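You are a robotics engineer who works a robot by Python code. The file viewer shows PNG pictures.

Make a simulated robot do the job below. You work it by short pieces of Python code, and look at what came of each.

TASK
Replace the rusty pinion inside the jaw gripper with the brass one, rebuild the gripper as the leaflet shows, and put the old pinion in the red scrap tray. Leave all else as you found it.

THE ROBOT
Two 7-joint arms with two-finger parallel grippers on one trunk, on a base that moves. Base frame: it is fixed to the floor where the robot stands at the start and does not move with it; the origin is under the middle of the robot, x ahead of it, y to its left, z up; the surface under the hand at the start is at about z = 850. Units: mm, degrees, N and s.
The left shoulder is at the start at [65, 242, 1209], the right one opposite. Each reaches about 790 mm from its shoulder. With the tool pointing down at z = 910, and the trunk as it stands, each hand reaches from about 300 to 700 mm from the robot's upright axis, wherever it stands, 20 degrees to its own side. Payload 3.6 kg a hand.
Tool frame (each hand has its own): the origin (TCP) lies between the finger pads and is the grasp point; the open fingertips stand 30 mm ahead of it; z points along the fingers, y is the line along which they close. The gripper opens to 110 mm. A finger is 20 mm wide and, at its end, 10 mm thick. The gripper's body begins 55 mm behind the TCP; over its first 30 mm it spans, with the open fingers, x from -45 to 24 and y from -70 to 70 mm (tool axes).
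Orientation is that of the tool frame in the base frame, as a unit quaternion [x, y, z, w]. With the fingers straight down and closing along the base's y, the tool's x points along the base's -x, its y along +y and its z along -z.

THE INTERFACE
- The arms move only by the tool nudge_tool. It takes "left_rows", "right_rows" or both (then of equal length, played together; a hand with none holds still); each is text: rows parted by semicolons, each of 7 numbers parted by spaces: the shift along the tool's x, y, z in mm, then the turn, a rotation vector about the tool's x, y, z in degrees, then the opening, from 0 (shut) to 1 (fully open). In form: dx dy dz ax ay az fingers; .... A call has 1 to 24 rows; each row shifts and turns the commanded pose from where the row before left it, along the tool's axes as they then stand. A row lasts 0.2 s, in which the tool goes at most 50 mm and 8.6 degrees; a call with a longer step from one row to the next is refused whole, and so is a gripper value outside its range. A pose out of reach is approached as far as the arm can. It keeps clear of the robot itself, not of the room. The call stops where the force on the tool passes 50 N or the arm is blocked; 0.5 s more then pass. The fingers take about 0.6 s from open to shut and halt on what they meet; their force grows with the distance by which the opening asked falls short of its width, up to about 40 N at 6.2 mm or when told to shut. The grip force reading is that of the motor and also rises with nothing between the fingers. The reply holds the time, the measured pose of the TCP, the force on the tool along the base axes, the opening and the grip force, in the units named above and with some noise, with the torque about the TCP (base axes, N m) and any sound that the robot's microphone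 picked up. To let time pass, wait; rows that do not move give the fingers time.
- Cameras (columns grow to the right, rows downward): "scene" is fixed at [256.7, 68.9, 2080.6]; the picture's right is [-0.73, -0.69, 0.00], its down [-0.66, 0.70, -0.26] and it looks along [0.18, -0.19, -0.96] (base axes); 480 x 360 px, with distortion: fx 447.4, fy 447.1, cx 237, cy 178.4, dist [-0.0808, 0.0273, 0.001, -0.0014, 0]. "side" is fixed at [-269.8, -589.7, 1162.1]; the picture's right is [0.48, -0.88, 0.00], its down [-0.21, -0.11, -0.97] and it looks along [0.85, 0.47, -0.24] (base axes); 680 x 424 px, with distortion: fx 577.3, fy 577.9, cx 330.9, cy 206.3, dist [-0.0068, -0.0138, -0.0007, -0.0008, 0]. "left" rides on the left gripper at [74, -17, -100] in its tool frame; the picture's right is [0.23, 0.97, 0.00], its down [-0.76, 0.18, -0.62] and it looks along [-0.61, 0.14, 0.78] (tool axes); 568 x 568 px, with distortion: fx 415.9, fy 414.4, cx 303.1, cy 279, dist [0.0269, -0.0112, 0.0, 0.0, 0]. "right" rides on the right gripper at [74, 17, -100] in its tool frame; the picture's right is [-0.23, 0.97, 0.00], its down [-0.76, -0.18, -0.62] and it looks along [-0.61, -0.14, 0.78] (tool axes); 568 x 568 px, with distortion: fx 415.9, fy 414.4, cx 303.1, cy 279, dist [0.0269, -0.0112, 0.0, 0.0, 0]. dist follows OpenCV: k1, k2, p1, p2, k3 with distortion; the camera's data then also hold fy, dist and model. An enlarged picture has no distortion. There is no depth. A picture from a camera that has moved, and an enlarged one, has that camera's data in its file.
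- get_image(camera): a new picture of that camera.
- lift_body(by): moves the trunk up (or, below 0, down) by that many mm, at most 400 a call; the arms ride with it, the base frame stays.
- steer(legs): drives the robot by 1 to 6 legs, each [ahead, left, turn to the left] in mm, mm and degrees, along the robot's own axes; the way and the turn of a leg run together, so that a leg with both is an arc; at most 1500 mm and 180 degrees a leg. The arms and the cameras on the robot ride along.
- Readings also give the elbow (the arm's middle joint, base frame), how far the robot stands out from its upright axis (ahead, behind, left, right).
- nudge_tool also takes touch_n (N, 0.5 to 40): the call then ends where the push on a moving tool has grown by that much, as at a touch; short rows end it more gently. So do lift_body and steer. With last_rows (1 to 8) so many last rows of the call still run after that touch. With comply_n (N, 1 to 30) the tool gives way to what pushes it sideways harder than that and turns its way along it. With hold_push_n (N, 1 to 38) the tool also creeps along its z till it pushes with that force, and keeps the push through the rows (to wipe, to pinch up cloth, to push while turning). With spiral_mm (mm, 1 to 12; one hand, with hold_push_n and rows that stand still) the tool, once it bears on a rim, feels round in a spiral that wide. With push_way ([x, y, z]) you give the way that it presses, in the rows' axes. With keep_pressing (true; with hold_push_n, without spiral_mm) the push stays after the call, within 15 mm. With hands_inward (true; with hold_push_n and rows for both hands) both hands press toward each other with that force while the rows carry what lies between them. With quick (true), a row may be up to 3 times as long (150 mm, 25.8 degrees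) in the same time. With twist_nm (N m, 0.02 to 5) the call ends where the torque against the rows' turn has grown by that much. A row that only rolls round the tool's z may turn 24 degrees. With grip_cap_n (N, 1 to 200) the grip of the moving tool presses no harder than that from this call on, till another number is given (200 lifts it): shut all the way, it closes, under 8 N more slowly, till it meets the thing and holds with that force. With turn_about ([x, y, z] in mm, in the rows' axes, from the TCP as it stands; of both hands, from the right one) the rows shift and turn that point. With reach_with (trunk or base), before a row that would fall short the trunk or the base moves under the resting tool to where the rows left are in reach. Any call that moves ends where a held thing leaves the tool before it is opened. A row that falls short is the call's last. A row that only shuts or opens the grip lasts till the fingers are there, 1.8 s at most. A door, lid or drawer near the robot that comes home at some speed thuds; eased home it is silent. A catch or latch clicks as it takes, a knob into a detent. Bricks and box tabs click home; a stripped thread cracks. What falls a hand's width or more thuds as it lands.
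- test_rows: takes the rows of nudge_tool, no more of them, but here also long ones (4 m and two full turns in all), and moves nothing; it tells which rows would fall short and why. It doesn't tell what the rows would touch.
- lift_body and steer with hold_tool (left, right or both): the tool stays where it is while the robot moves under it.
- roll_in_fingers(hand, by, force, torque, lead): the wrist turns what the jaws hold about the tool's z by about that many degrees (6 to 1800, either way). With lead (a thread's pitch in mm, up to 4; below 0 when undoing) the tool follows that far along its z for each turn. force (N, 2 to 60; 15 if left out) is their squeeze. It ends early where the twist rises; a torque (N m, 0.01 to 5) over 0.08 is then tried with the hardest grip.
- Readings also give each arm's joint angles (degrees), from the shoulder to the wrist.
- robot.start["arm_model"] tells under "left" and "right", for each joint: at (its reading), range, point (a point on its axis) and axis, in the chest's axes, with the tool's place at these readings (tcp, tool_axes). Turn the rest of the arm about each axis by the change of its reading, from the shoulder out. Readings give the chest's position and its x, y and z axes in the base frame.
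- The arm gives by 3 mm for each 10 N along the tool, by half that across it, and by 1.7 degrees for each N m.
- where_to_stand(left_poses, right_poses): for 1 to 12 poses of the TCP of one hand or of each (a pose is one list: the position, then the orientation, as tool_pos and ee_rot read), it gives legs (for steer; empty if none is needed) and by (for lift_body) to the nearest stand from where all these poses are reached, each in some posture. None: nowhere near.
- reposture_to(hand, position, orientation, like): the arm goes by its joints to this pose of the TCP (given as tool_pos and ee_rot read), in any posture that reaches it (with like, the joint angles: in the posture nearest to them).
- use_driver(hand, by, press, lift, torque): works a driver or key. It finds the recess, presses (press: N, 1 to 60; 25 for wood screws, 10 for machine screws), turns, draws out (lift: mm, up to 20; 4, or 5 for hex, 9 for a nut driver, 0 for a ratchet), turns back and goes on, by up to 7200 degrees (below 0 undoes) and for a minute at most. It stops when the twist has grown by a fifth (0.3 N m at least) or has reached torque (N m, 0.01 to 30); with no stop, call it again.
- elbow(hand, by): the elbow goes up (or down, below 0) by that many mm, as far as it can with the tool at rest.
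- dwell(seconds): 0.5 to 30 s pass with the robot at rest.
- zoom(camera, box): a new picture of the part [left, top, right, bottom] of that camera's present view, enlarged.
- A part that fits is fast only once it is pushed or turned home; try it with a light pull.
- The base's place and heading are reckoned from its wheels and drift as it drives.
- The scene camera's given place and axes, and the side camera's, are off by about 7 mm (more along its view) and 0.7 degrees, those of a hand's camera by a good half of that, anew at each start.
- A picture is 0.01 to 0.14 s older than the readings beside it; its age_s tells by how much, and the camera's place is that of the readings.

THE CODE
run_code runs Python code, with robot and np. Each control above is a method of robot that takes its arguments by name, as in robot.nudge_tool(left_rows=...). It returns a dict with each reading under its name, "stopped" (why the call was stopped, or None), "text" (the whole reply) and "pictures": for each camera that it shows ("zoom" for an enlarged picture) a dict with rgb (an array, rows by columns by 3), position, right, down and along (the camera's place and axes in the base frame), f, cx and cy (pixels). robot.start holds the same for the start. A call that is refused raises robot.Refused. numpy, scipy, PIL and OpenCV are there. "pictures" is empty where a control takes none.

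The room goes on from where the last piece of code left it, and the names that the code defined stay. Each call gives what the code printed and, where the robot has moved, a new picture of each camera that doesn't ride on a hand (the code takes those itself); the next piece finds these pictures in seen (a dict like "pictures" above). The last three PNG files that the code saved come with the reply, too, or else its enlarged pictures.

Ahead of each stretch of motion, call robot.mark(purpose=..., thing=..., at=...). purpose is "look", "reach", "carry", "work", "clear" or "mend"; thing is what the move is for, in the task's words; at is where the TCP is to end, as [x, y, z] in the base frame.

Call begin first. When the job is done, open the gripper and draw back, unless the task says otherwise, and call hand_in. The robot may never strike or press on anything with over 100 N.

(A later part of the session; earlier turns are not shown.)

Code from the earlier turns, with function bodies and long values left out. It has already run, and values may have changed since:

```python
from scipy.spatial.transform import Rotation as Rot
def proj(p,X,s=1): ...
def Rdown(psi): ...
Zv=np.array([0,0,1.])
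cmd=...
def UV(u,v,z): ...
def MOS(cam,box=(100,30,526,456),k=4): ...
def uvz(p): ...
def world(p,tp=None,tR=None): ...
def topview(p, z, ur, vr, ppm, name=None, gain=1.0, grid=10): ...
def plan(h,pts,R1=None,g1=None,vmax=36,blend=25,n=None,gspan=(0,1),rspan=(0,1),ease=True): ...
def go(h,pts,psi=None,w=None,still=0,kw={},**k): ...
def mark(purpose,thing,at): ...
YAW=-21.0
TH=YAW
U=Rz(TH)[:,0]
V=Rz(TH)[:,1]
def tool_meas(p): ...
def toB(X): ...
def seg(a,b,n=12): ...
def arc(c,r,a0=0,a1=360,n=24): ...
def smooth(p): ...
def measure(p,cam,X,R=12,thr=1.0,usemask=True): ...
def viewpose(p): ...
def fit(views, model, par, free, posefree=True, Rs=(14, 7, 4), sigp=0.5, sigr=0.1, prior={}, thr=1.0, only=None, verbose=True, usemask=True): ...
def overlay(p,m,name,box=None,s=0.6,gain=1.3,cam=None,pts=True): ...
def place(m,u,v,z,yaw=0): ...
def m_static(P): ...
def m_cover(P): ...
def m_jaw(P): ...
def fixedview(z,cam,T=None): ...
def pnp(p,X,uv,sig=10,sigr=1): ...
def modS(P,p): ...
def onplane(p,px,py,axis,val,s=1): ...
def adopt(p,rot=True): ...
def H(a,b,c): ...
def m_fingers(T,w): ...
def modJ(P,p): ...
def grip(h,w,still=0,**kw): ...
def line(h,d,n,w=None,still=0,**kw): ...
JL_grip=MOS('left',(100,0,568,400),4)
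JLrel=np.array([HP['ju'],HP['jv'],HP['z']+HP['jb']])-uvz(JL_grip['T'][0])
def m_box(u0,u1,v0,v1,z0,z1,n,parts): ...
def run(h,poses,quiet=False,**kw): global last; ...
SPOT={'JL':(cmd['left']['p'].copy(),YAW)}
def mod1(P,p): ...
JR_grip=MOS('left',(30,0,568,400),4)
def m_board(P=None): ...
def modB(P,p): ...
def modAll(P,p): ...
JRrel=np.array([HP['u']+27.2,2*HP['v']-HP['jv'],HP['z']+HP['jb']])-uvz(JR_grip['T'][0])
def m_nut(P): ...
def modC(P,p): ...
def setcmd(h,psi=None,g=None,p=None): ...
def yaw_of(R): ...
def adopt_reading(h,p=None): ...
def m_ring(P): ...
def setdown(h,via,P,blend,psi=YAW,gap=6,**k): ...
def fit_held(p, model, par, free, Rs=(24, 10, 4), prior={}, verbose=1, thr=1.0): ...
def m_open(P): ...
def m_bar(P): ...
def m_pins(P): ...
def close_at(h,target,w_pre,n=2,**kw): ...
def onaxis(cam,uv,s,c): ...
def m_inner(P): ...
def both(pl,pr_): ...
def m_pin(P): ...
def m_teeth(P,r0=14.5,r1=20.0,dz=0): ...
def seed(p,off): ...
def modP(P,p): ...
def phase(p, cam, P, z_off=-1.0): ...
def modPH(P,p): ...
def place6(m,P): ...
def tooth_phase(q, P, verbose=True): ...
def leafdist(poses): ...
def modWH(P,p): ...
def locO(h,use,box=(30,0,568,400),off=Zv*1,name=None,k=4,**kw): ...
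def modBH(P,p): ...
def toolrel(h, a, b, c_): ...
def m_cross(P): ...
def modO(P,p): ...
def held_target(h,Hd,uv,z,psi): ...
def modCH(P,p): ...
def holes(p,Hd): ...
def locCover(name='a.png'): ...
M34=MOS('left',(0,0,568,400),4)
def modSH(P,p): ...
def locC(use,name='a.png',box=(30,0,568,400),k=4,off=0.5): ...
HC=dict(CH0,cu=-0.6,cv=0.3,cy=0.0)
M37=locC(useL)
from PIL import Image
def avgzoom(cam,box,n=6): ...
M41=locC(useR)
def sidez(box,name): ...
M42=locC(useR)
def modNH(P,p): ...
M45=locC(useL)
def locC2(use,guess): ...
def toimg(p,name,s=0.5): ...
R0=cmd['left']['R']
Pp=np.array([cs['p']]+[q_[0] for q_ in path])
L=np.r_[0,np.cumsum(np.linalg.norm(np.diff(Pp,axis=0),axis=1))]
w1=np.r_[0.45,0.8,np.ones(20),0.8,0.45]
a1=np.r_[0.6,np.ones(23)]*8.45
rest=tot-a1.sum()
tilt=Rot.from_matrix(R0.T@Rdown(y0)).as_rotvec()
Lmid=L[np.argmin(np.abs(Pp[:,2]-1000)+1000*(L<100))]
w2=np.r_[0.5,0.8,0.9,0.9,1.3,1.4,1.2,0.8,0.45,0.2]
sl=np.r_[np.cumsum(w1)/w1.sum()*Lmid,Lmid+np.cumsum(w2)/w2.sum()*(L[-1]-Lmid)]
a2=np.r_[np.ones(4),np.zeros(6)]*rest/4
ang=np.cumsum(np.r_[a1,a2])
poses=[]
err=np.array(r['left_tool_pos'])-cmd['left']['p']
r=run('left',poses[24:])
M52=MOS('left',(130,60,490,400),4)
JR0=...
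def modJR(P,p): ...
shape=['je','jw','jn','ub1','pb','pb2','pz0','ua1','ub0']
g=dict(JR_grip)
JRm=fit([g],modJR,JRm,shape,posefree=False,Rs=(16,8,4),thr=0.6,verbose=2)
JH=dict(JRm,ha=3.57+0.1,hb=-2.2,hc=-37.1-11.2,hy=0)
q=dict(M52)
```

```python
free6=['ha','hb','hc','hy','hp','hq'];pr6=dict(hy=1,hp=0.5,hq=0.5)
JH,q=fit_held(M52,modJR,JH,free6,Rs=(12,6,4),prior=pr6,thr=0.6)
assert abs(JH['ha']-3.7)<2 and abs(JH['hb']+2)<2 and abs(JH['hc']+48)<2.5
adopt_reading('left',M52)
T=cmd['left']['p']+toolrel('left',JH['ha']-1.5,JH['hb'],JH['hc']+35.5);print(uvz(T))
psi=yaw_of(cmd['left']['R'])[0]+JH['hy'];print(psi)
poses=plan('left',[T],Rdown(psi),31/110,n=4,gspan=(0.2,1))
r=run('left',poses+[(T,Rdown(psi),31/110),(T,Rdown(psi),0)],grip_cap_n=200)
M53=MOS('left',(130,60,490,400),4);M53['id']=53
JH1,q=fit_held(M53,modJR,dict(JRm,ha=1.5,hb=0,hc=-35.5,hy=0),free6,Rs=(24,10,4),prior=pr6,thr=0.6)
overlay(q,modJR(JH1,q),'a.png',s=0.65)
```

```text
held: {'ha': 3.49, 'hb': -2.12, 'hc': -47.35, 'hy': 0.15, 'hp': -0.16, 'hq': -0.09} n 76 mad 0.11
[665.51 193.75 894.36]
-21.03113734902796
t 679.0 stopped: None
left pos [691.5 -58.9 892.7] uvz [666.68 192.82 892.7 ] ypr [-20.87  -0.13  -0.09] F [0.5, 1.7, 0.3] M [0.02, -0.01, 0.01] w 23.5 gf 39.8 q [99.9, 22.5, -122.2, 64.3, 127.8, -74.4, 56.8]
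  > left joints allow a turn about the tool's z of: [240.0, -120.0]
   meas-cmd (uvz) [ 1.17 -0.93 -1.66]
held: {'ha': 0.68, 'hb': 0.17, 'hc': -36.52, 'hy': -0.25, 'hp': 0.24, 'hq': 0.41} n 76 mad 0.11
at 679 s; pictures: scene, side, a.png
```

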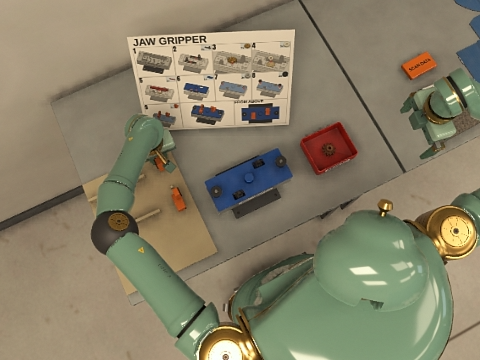

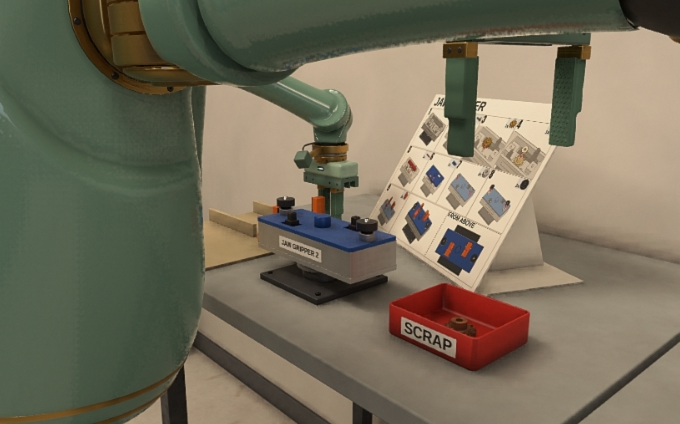

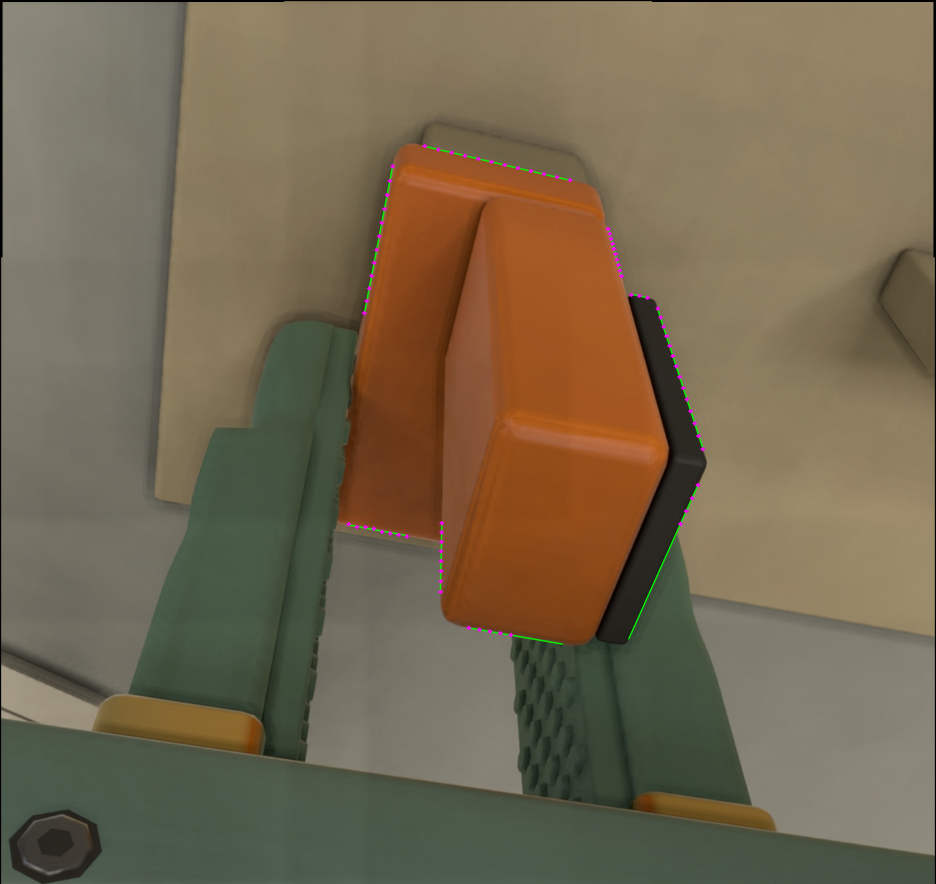

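```python
adopt_reading('left',M53);s=uvz(cmd['left']['p'])
psiJ=YAW+0.08
JT=(514.92,-42.47)
Th=held_target('left',JH1,JT,997.5,psiJ)
mark('carry','right jaw',Th-Zv*16.5)
r=go('left',[UV(s[0],s[1],1014),Th+Zv*16.5,Th],psiJ,blend=[60,14])
useJR=['nearB','right','knobB','far']
def locJ(use,model,par,guess,name):
    p=locC2(use,None)
    Hd,q=fit_held(p,model,guess,free6,Rs=(14,8,4),prior=pr6,thr=0.6)
    t,R=p['T'];x=uvz(t-R[:,0]*Hd['ha']+R[:,1]*Hd['hb']-R[:,2]*Hd['hc'])
    g=dict(p);W=fit([g],model,dict(par,ha=x[0],hb=x[1],hc=x[2],hy=0.08,hp=0,hq=0),free6,posefree=False,Rs=(10,6,4),prior=pr6,thr=0.6,verbose=0)
    print('jaw - mounted:',{k:round(float(W[k]-par[k]),2) for k in free6})
    overlay(p,{**modC(HC,p),**model(W,g)},name,s=0.55);return p,Hd,W
M54,JH2,W=locJ(useJR,modJR,JRm,JH1,'a.png')
zs=sidez([331,196,379,226],'b.png')
```

```text
t 682.8 stopped: None
left pos [ 462.8 -224.   996.1] uvz [512.34 -43.27 996.1 ] ypr [-20.87  -0.15  -0.2 ] F [1.3, 0.5, -0.6] M [-0.01, 0.02, -0.03] w 23.2 gf 40.2 q [117.8, 1.4, -118.2, 92.9, 132.2, -74.2, 100.7]
  > left joints allow a turn about the tool's z of: [320.0, -100.0]
   meas-cmd (uvz) [-1.9  -0.63 -1.4 ]
view 0 tcp [513.14 -44.01 997.28] ypr [-20.87  -0.15  -0.24] vs reading [ 0.22 -0.28  0.7 ] sd [0.1  0.11 0.09] n 67 mad 0.10
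     {'nearB': (12, 0.2), 'right': (11, 0.2), 'knobB': (12, 0.2), 'far': (32, 0.0)}
held: {'ha': 0.64, 'hb': 0.15, 'hc': -36.59, 'hy': -0.26, 'hp': 0.32, 'hq': 0.38} n 76 mad 0.09
jaw - mounted: {'ha': -1.05, 'hb': -1.53, 'hc': 16.19, 'hy': -0.21, 'hp': 0.17, 'hq': 0.14}
f 16294.2
at 683 s; pictures: scene, side, a.png, b.png
```

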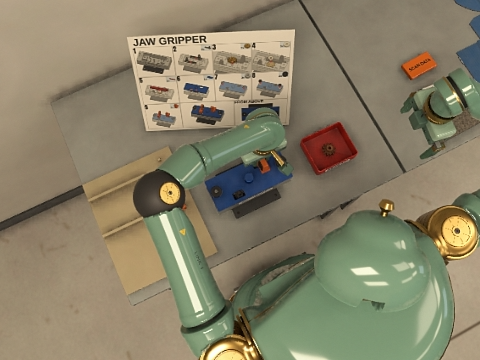

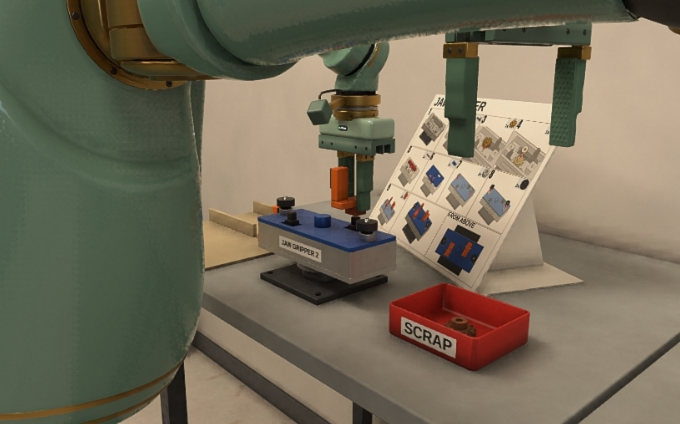

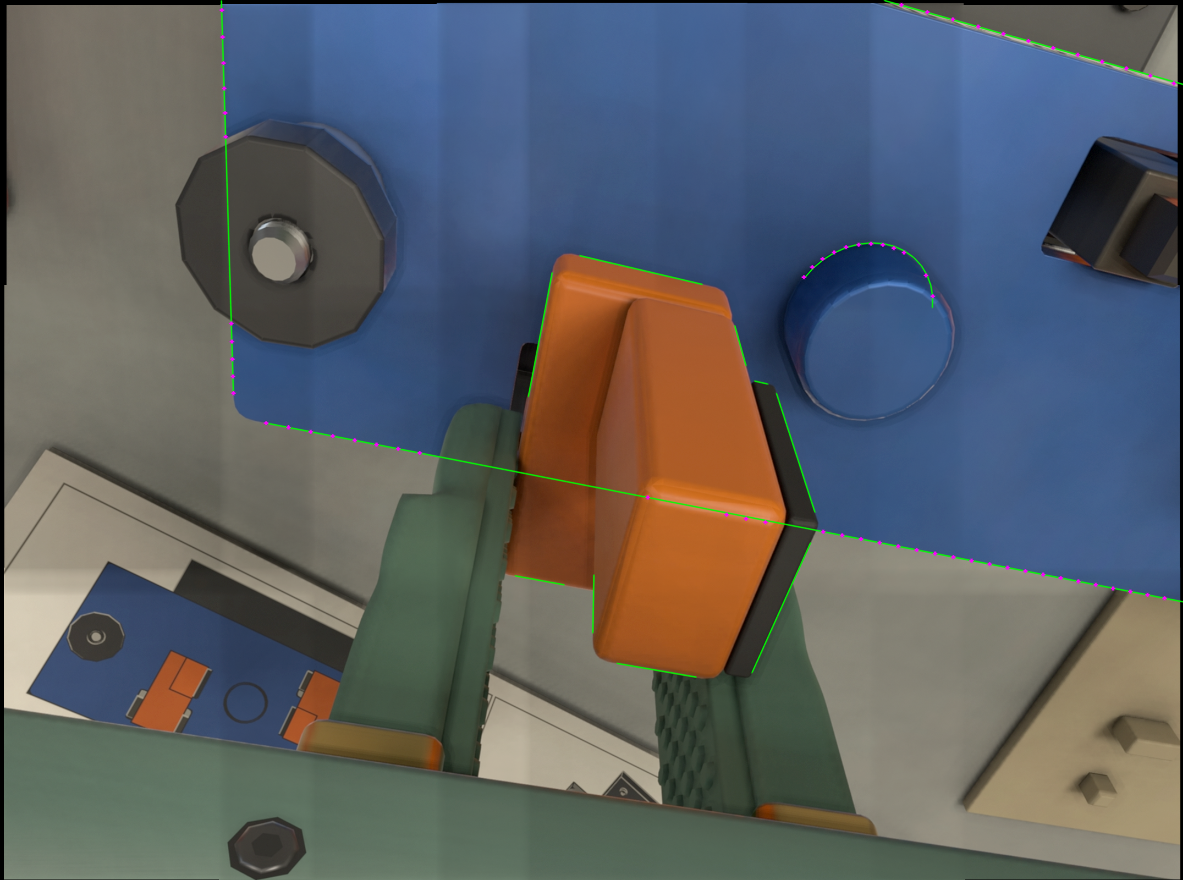

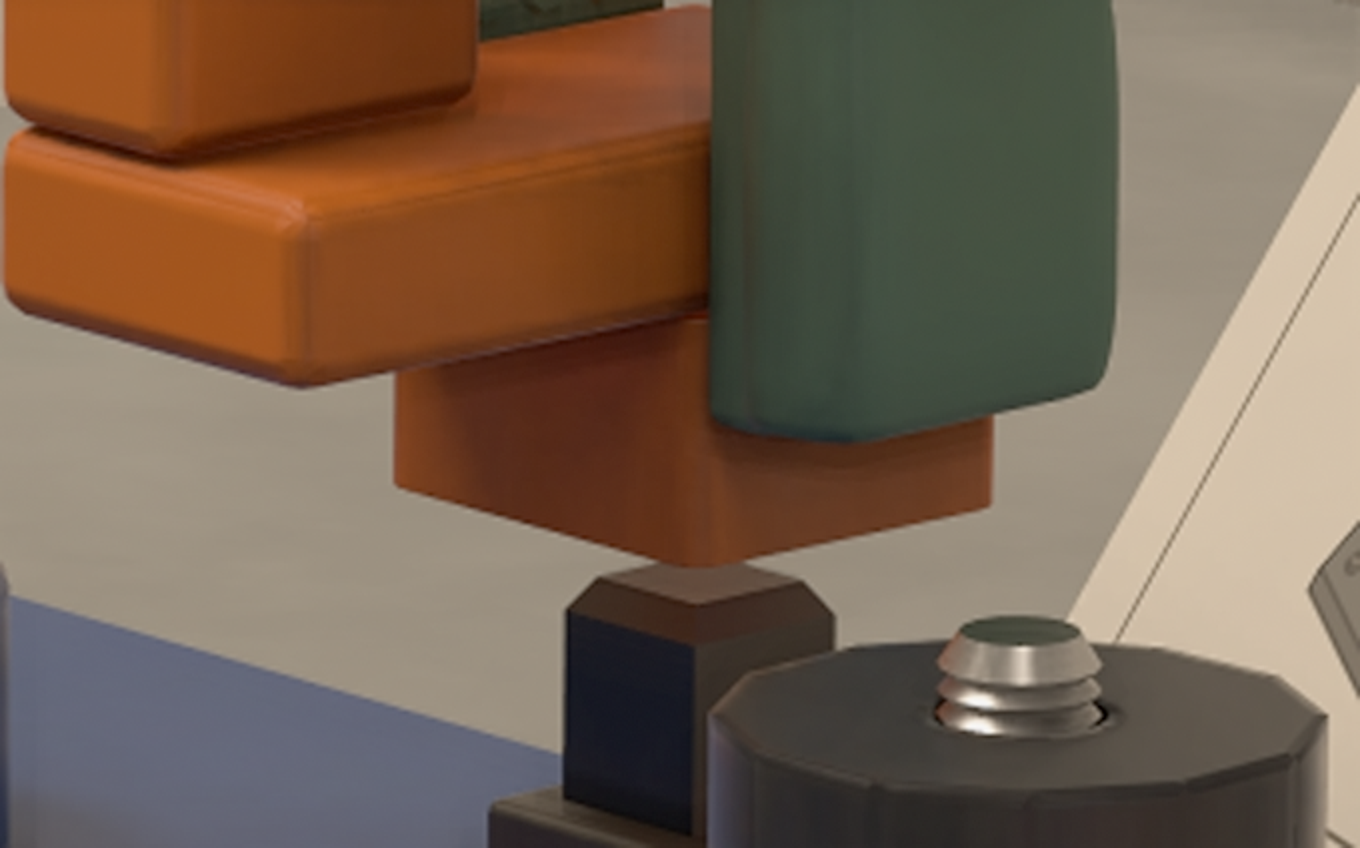

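```python
def m_post(u,v,P,n):
    m={};w=P['tw'];W_=P['sw'];z=P['tz'];zs=P['sz']
    # tenon's top face, and the shoulder's near and side top edges
    m[n+'tF']=seg((u+w,v-w+.7,z),(u+w,v+w-.7,z),6);m[n+'tN']=seg((u-w,v-w+.7,z),(u-w,v+w-.7,z),6)
    m[n+'tL']=seg((u-w+.7,v+w,z),(u+w-.7,v+w,z),6);m[n+'tR']=seg((u-w+.7,v-w,z),(u+w-.7,v-w,z),6)
    m[n+'sN']=seg((u-W_,v-W_+1.5,zs),(u-W_,v+W_-1.5,zs),8)
    m[n+'sL']=seg((u-W_+1.5,v+W_,zs),(u+W_-1.5,v+W_,zs),8);m[n+'sR']=seg((u-W_+1.5,v-W_,zs),(u+W_-1.5,v-W_,zs),8)
    return m
PP=dict(lu=460.3,lv=41.07,ru=514.92,rv=-42.47,tw=3.5,sw=7.7,tz=956.3,sz=944.5)
def modP(P,p):
    m={**m_post(P['lu'],P['lv'],P,'l'),**m_post(P['ru'],P['rv'],P,'r')};return {k:m[k] for k in p.get('useP',m)}
def cropov(p,uv,name):
    g=dict(p);g.pop('obs',None);c=proj(world(g,*g['T']),toB(np.array([[uv[0],uv[1],951.]])))[0]
    box=[int(c[0]-220),int(c[1]-220),int(c[0]+220),int(c[1]+220)];overlay(g,modP(PP,g),name,box=box,s=1.2);return Image.open(name).copy()
M34['use']=['labT','labB','labL','labR']
ims=[cropov(M41,(PP['ru'],PP['rv']),'a.png'),cropov(M42,(PP['ru'],PP['rv']),'a.png'),cropov(M34,(PP['ru'],PP['rv']),'a.png'),cropov(M37,(PP['lu'],PP['lv']),'a.png'),cropov(M45,(PP['lu'],PP['lv']),'a.png'),cropov(M34,(PP['lu'],PP['lv']),'a.png')]
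w_,h_=ims[0].size;o=Image.new('RGB',(3*w_,2*h_))
for i,im in enumerate(ims): o.paste(im.point(lambda x:255*(x/255)**0.65),((i%3)*w_,(i//3)*h_))
o.save('a.png')
```

```text
at 683 s; pictures: a.png
```

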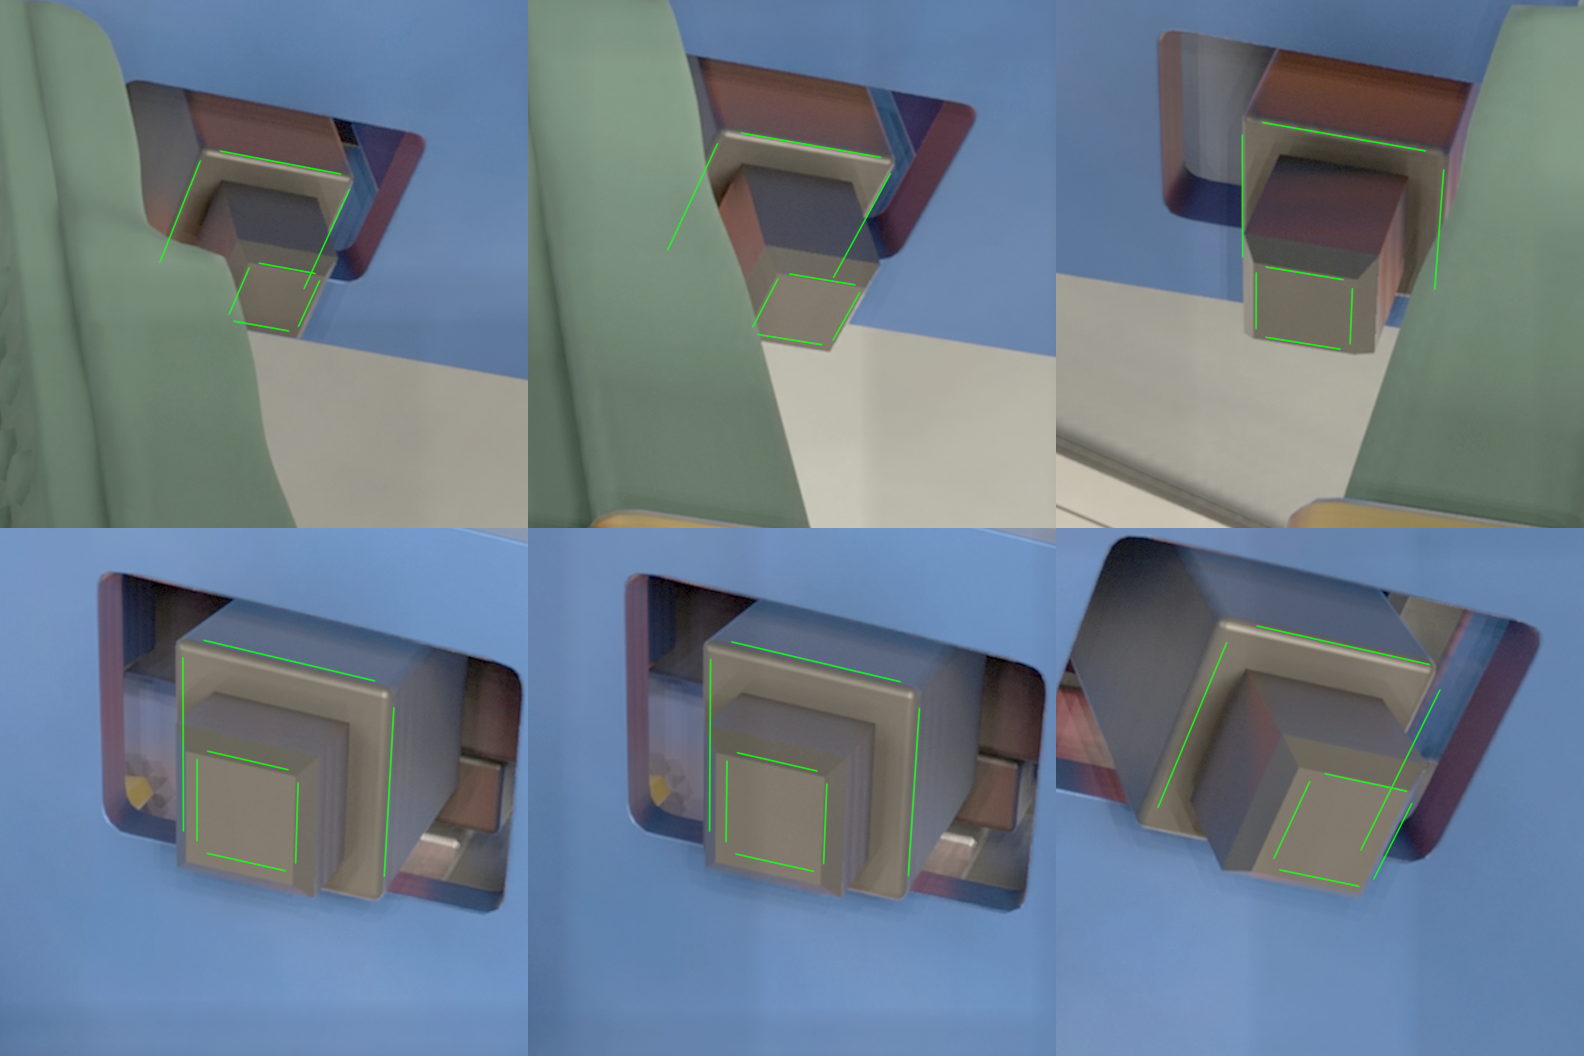

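```python
adopt(M54)
T=cmd['left']['p']+U*1.2+V*1.2-Zv*2.3
Rj=Rot.from_rotvec(np.radians(-0.17*V*1-0.14*U+0.21*Zv)).as_matrix()@cmd['left']['R']
r=run('left',plan('left',[T],Rj,None,n=3))
M55,JH2,W=locJ(useJR,modJR,JRm,JH2,'a.png')
zs=sidez([331,196,379,226],'b.png')
```

```text
t 683.6 stopped: None
left pos [ 465.5 -223.8  996.4] uvz [514.78 -42.12 996.4 ] ypr [-20.87  -0.15  -0.2 ] F [0.4, 0.6, -0.7] M [0.01, 0.01, 0.03] w 23.2 gf 40.0 q [117.4, 1.6, -118.4, 92.7, 131.9, -74.1, 100.4]
  > left joints allow a turn about the tool's z of: [320.0, -100.0]
   meas-cmd (uvz) [0.44 0.69 1.42]
view 0 tcp [514.63 -42.59 995.39] ypr [-20.88  -0.18  -0.25] vs reading [ 0.6   0.28 -1.18] sd [0.09 0.1  0.08] n 70 mad 0.16
     {'nearB': (9, 0.4), 'right': (10, -0.0), 'knobB': (14, 0.1), 'far': (37, -0.0)}
held: {'ha': 0.64, 'hb': 0.15, 'hc': -36.58, 'hy': -0.26, 'hp': 0.32, 'hq': 0.37} n 77 mad 0.09
jaw - mounted: {'ha': 0.46, 'hb': -0.12, 'hc': 14.31, 'hy': -0.21, 'hp': 0.14, 'hq': 0.13}
f 16294.2
at 684 s; pictures: scene, side, a.png, b.png
```

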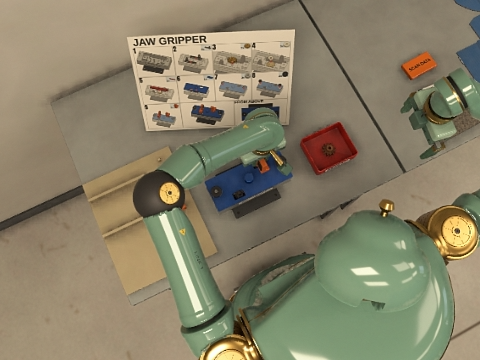

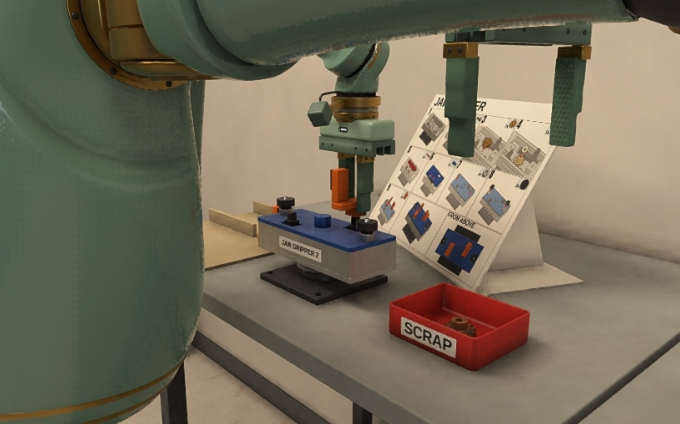

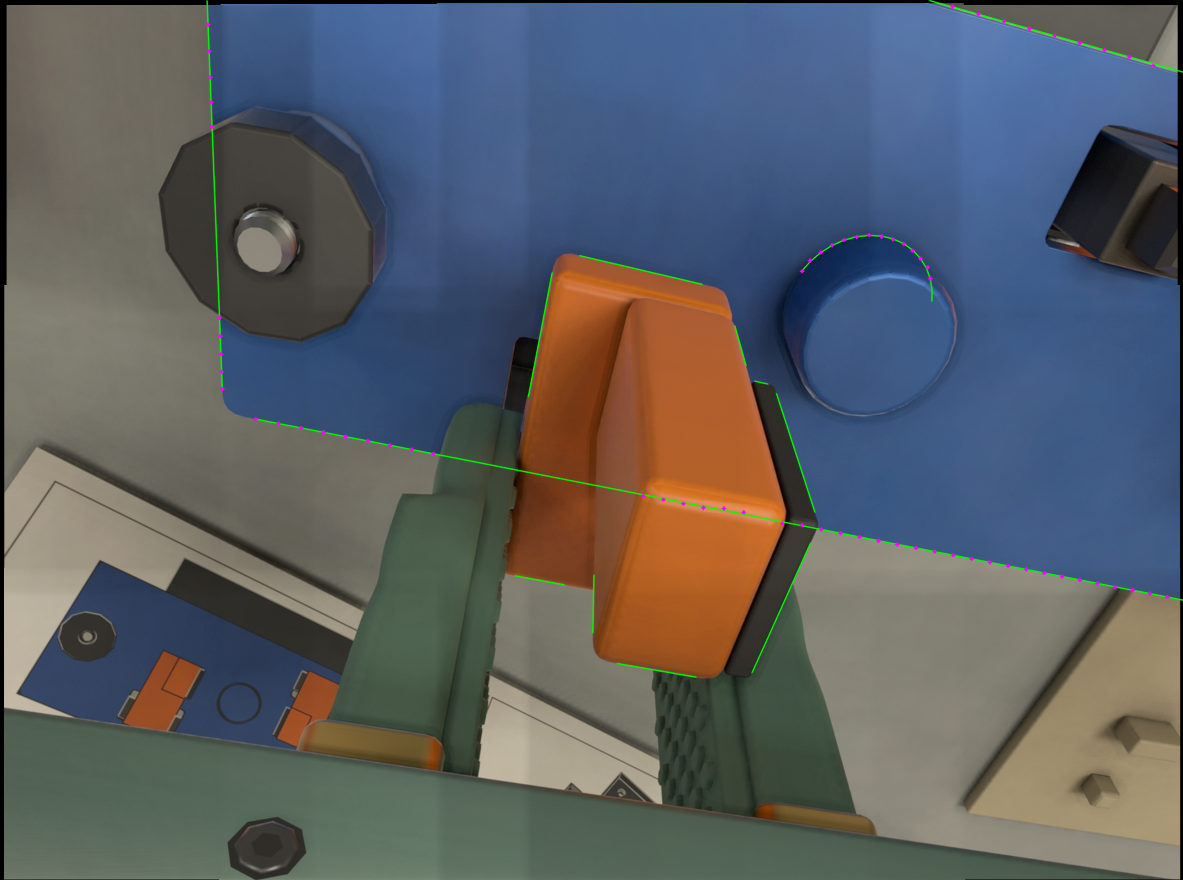

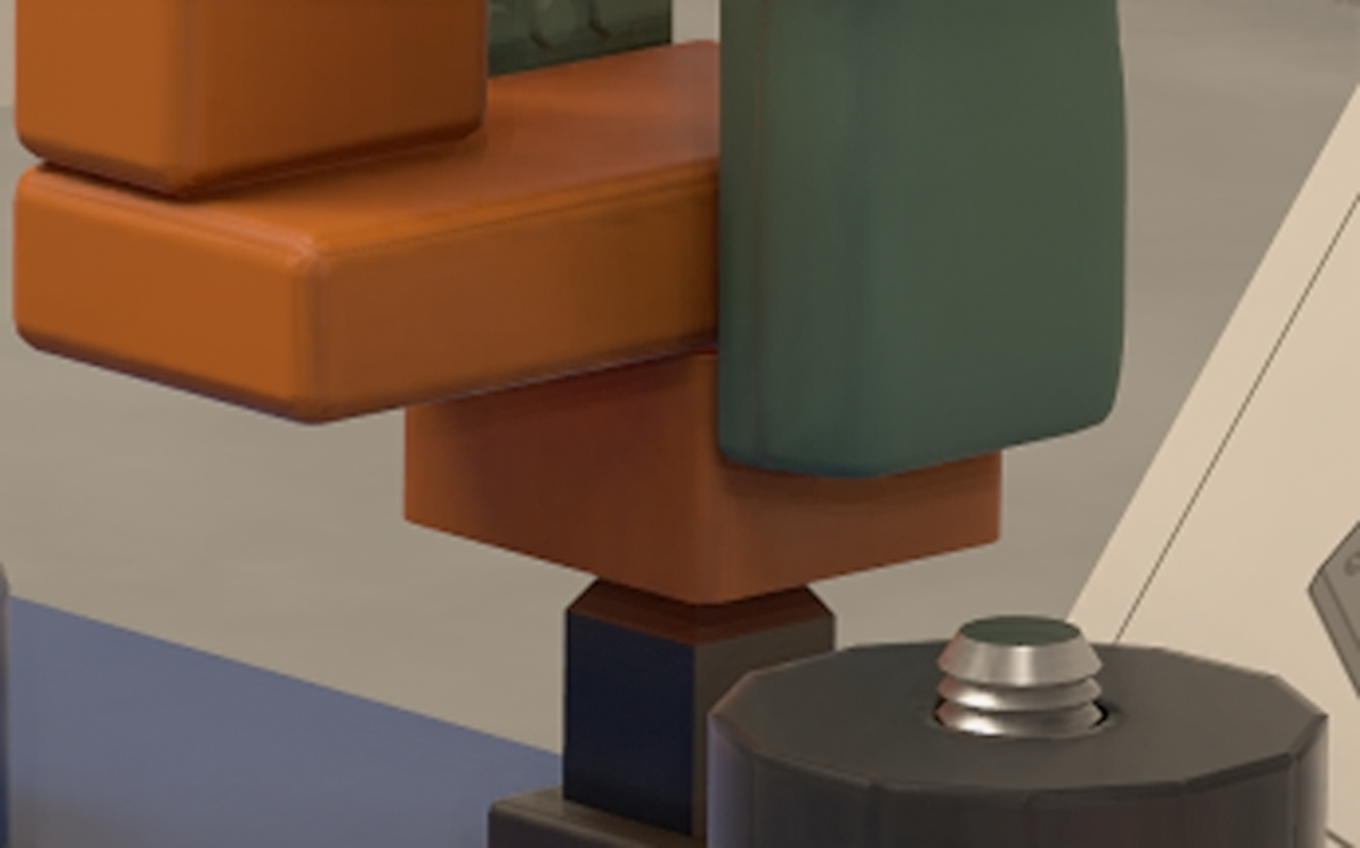

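```python
adopt(M55,rot=False)
P0=cmd['left']['p'].copy();Rc=cmd['left']['R']
mark('work','right jaw',P0-Zv*14.3)
dz=np.cumsum([1.3]*4+[2]*3+[1.2]*10)
r=run('left',[(P0-Zv*d,Rc,0) for d in dz],touch_n=28)
print(r['text'][-300:])
M56,JH3,W=locJ(useJR,modJR,JRm,JH2,'a.png')
zs=sidez([331,200,379,230],'b.png')
```

```text
t 687.3 stopped: None
left pos [ 464.3 -224.8  981. ] uvz [514.02 -43.48 981.  ] ypr [-20.73  -0.4   -0.28] F [0.3, 1.7, 20.4] M [0.03, 0.05, -0.02] w 23.2 gf 39.8 q [115.6, 1.2, -119.2, 92.3, 129.5, -72.6, 100.5]
  > left joints allow a turn about the tool's z of: [300.0, -100.0]
  > heard: snap
   meas-cmd (uvz) [-0.6  -0.89  8.81]
l's z of: [300.0, -100.0]
trunk travel left (down, up): [-325.0, 438.0]
robot x, y, heading: [67.8, -53.9, -19.7]
stands out: [483.0, 328.0, 307.0, 620.0]
chest position: [109.6, -65.1, 1214.0]
chest axes: [[0.9342, -0.3347, -0.1236], [0.3373, 0.9414, -0.0001], [0.1164, -0.0416, 0.9923]]
heard: snap
view 0 tcp [514.83 -42.62 980.71] ypr [-20.83  -0.44  -0.38] vs reading [ 0.27  0.61 -0.64] sd [0.07 0.08 0.07] n 62 mad 0.14
     {'nearB': (8, 0.4), 'right': (9, 0.2), 'knobB': (15, 0.4), 'far': (30, -0.1)}
held: {'ha': 0.64, 'hb': 0.15, 'hc': -36.59, 'hy': -0.26, 'hp': 0.32, 'hq': 0.36} n 77 mad 0.09
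jaw - mounted: {'ha': 0.83, 'hb': -0.23, 'hc': -0.37, 'hy': -0.16, 'hp': -0.12, 'hq': -0.01}
f 16338.8
at 687 s; pictures: scene, side, a.png, b.png
```

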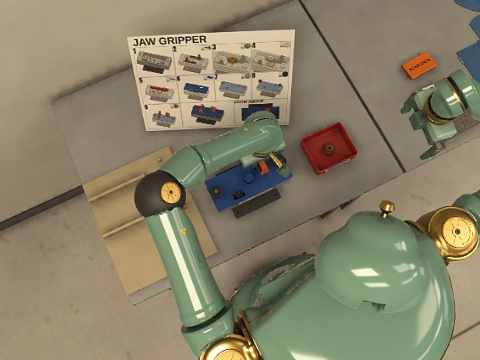

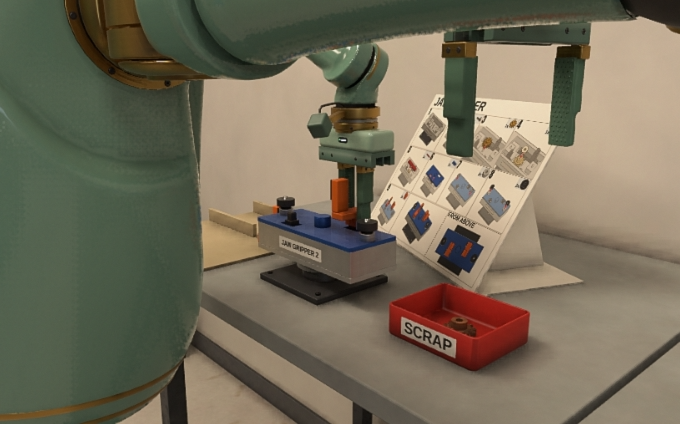

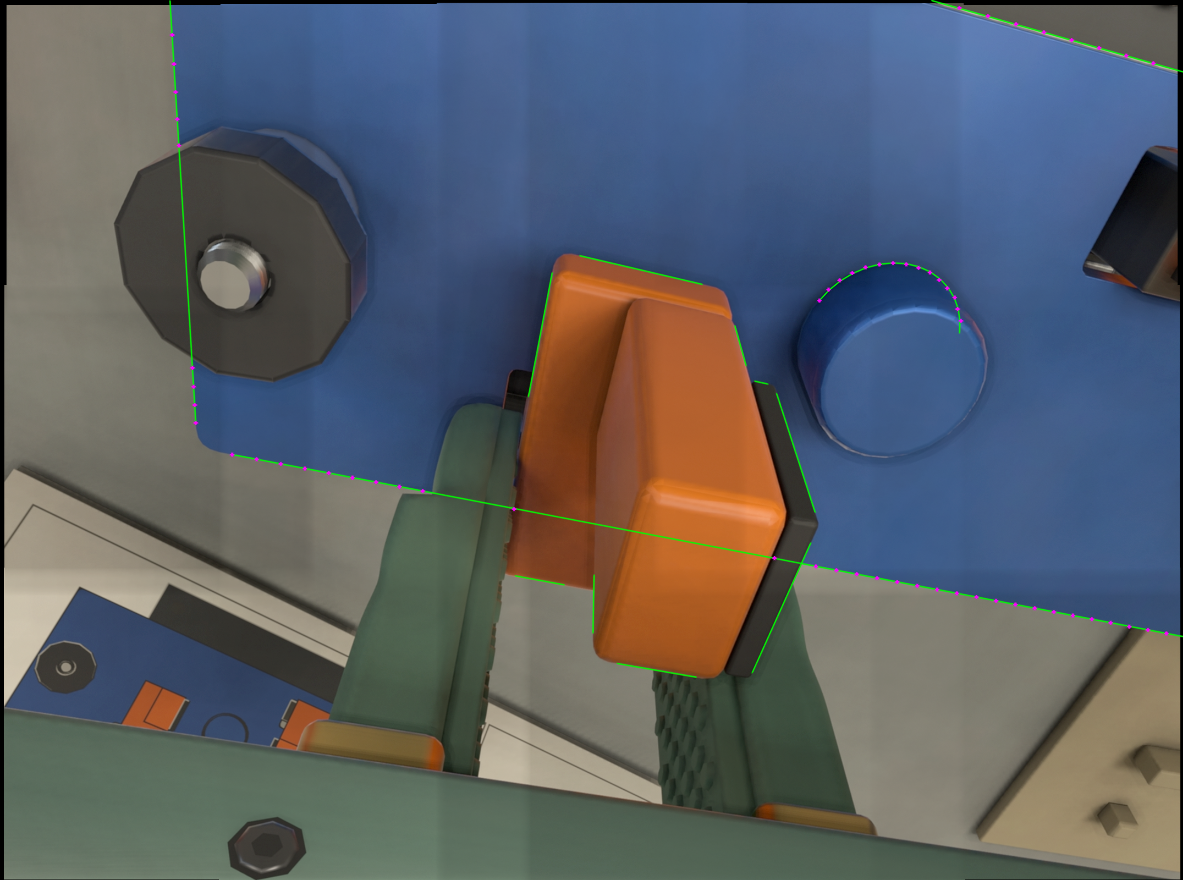

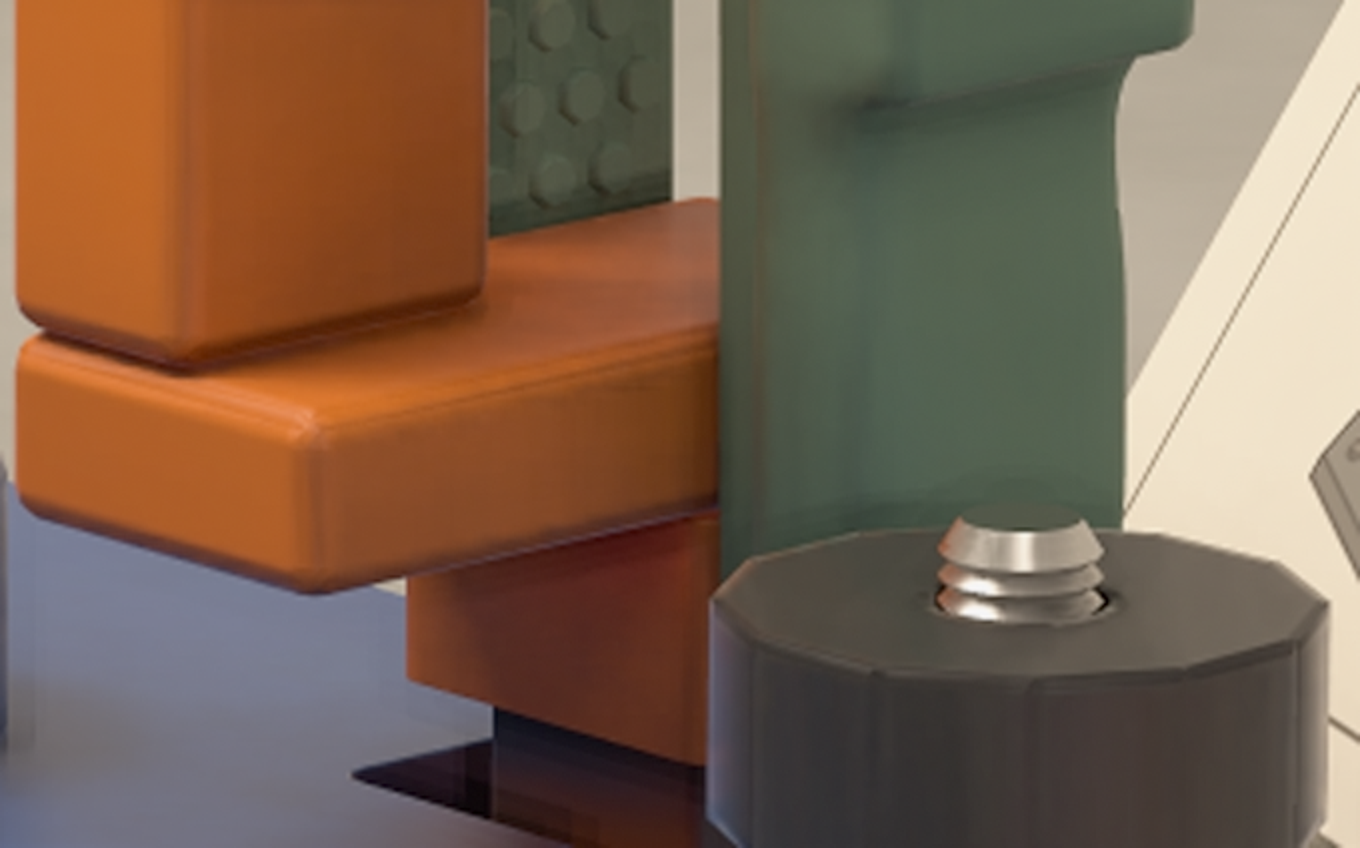

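```python
r=line('left',Zv*10.8,5,still=2)
print(r['left_mean force'],r.get('heard'))
M57,JH3,W=locJ(useJR,modJR,JRm,JH2,'a.png')
```

```text
t 688.8 stopped: None
left pos [ 464.5 -224.5  981.5] uvz [514.1  -43.13 981.5 ] ypr [-20.73  -0.06  -0.34] F [-1.0, 0.7, -7.0] M [-0.12, 0.1, -0.01] w 23.2 gf 39.3 q [115.7, 1.4, -119.0, 92.4, 130.0, -72.8, 100.4]
  > left joints allow a turn about the tool's z of: [310.0, -100.0]
   meas-cmd (uvz) [-0.52 -0.54 -1.49]
[-0.52, 0.41, -5.65] None
view 0 tcp [514.9  -42.31 981.39] ypr [-20.77   0.01  -0.32] vs reading [ 0.5   0.25 -0.01] sd [0.07 0.08 0.07] n 63 mad 0.09
     {'nearB': (9, 0.2), 'right': (10, 0.1), 'knobB': (14, -0.2), 'far': (30, -0.0)}
held: {'ha': 0.64, 'hb': 0.15, 'hc': -36.59, 'hy': -0.25, 'hp': 0.32, 'hq': 0.35} n 77 mad 0.08
jaw - mounted: {'ha': 0.61, 'hb': 0.11, 'hc': 0.31, 'hy': -0.1, 'hp': 0.33, 'hq': 0.03}
at 689 s; pictures: scene, side, a.png
```

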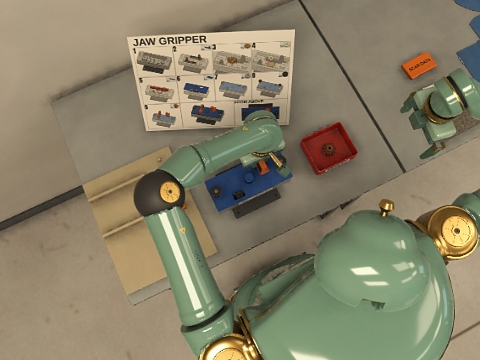

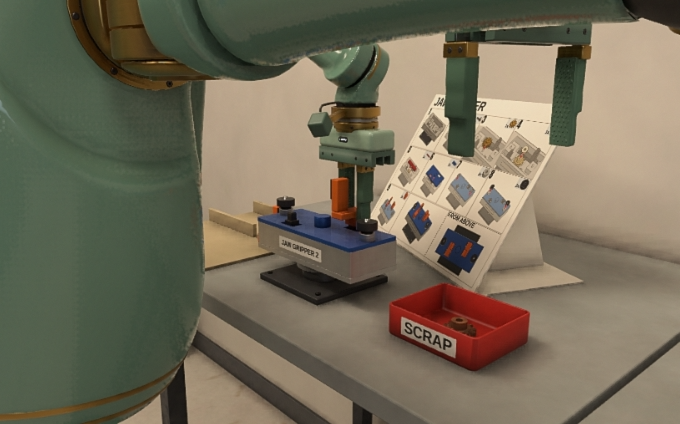

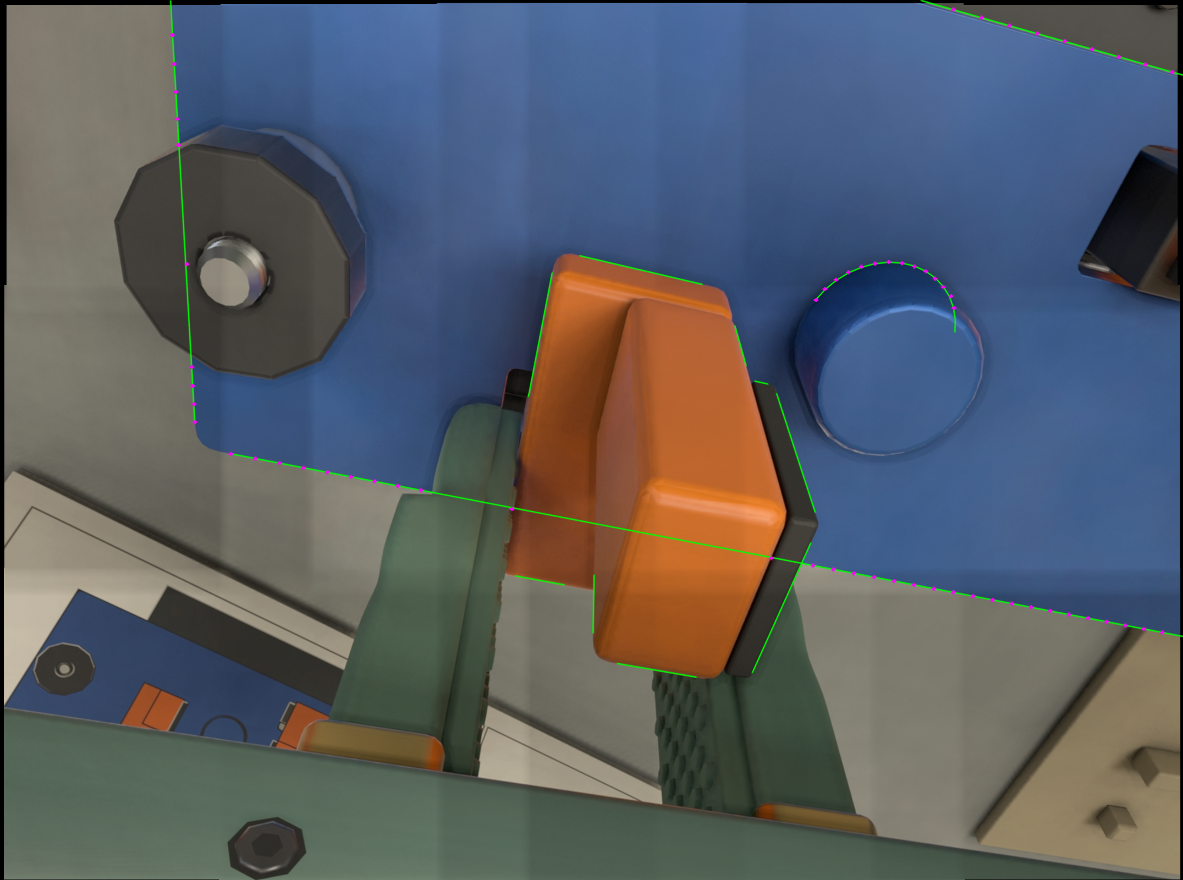

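```python
p0=cmd['left']['p'];t=uvz(p0);mark('clear','right jaw',p0+Zv*30)
grip('left',38)
S=SPOT['JL'][0];s=uvz(S);mark('reach','left jaw',UV(s[0]-1,s[1],893))
r=go('left',[UV(t[0]+5,t[1],1016),UV(s[0]+4,s[1],1016),UV(s[0]-1,s[1],965),UV(s[0]-1,s[1],904)],YAW,42,blend=[14,40,15])
M58=MOS('left',(130,60,490,400),4);M58['id']=58;toimg(M58,'a.png',0.65)
zs=sidez([315,180,395,240],'b.png')
print(uvz(JL_grip['T'][0]),yaw_of(JL_grip['T'][1]),JLrel)
```

```text
t 690.3 stopped: None
left pos [ 466.2 -222.8  981.4] uvz [515.08 -40.93 981.4 ] ypr [-20.73  -0.06  -0.34] F [0.1, 0.3, 0.3] M [-0.02, 0.02, 0.01] w 38.0 gf 0.1 q [115.7, 1.5, -119.0, 92.4, 130.0, -72.8, 100.4]
  > left joints allow a turn about the tool's z of: [310.0, -100.0]
   meas-cmd (uvz) [ 0.45  1.65 -1.59]
t 694.0 stopped: None
left pos [549.8  -4.5 904.2] uvz [514.9  192.83 904.2 ] ypr [-20.87   0.02   0.11] F [-0.4, 0.5, 0.3] M [-0.03, -0.02, 0.0] w 41.1 gf 0.1 q [107.6, 40.3, -125.9, 110.0, 107.3, -70.6, 86.1]
  > left joints allow a turn about the tool's z of: [260.0, -90.0]
   meas-cmd (uvz) [ 0.6  -0.67  0.2 ]
f 8158.4
[462.02  40.86 979.73] [-20.84  -0.15   0.32] [ -2.66   0.12 -34.29]
at 694 s; pictures: scene, side, a.png, b.png
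```

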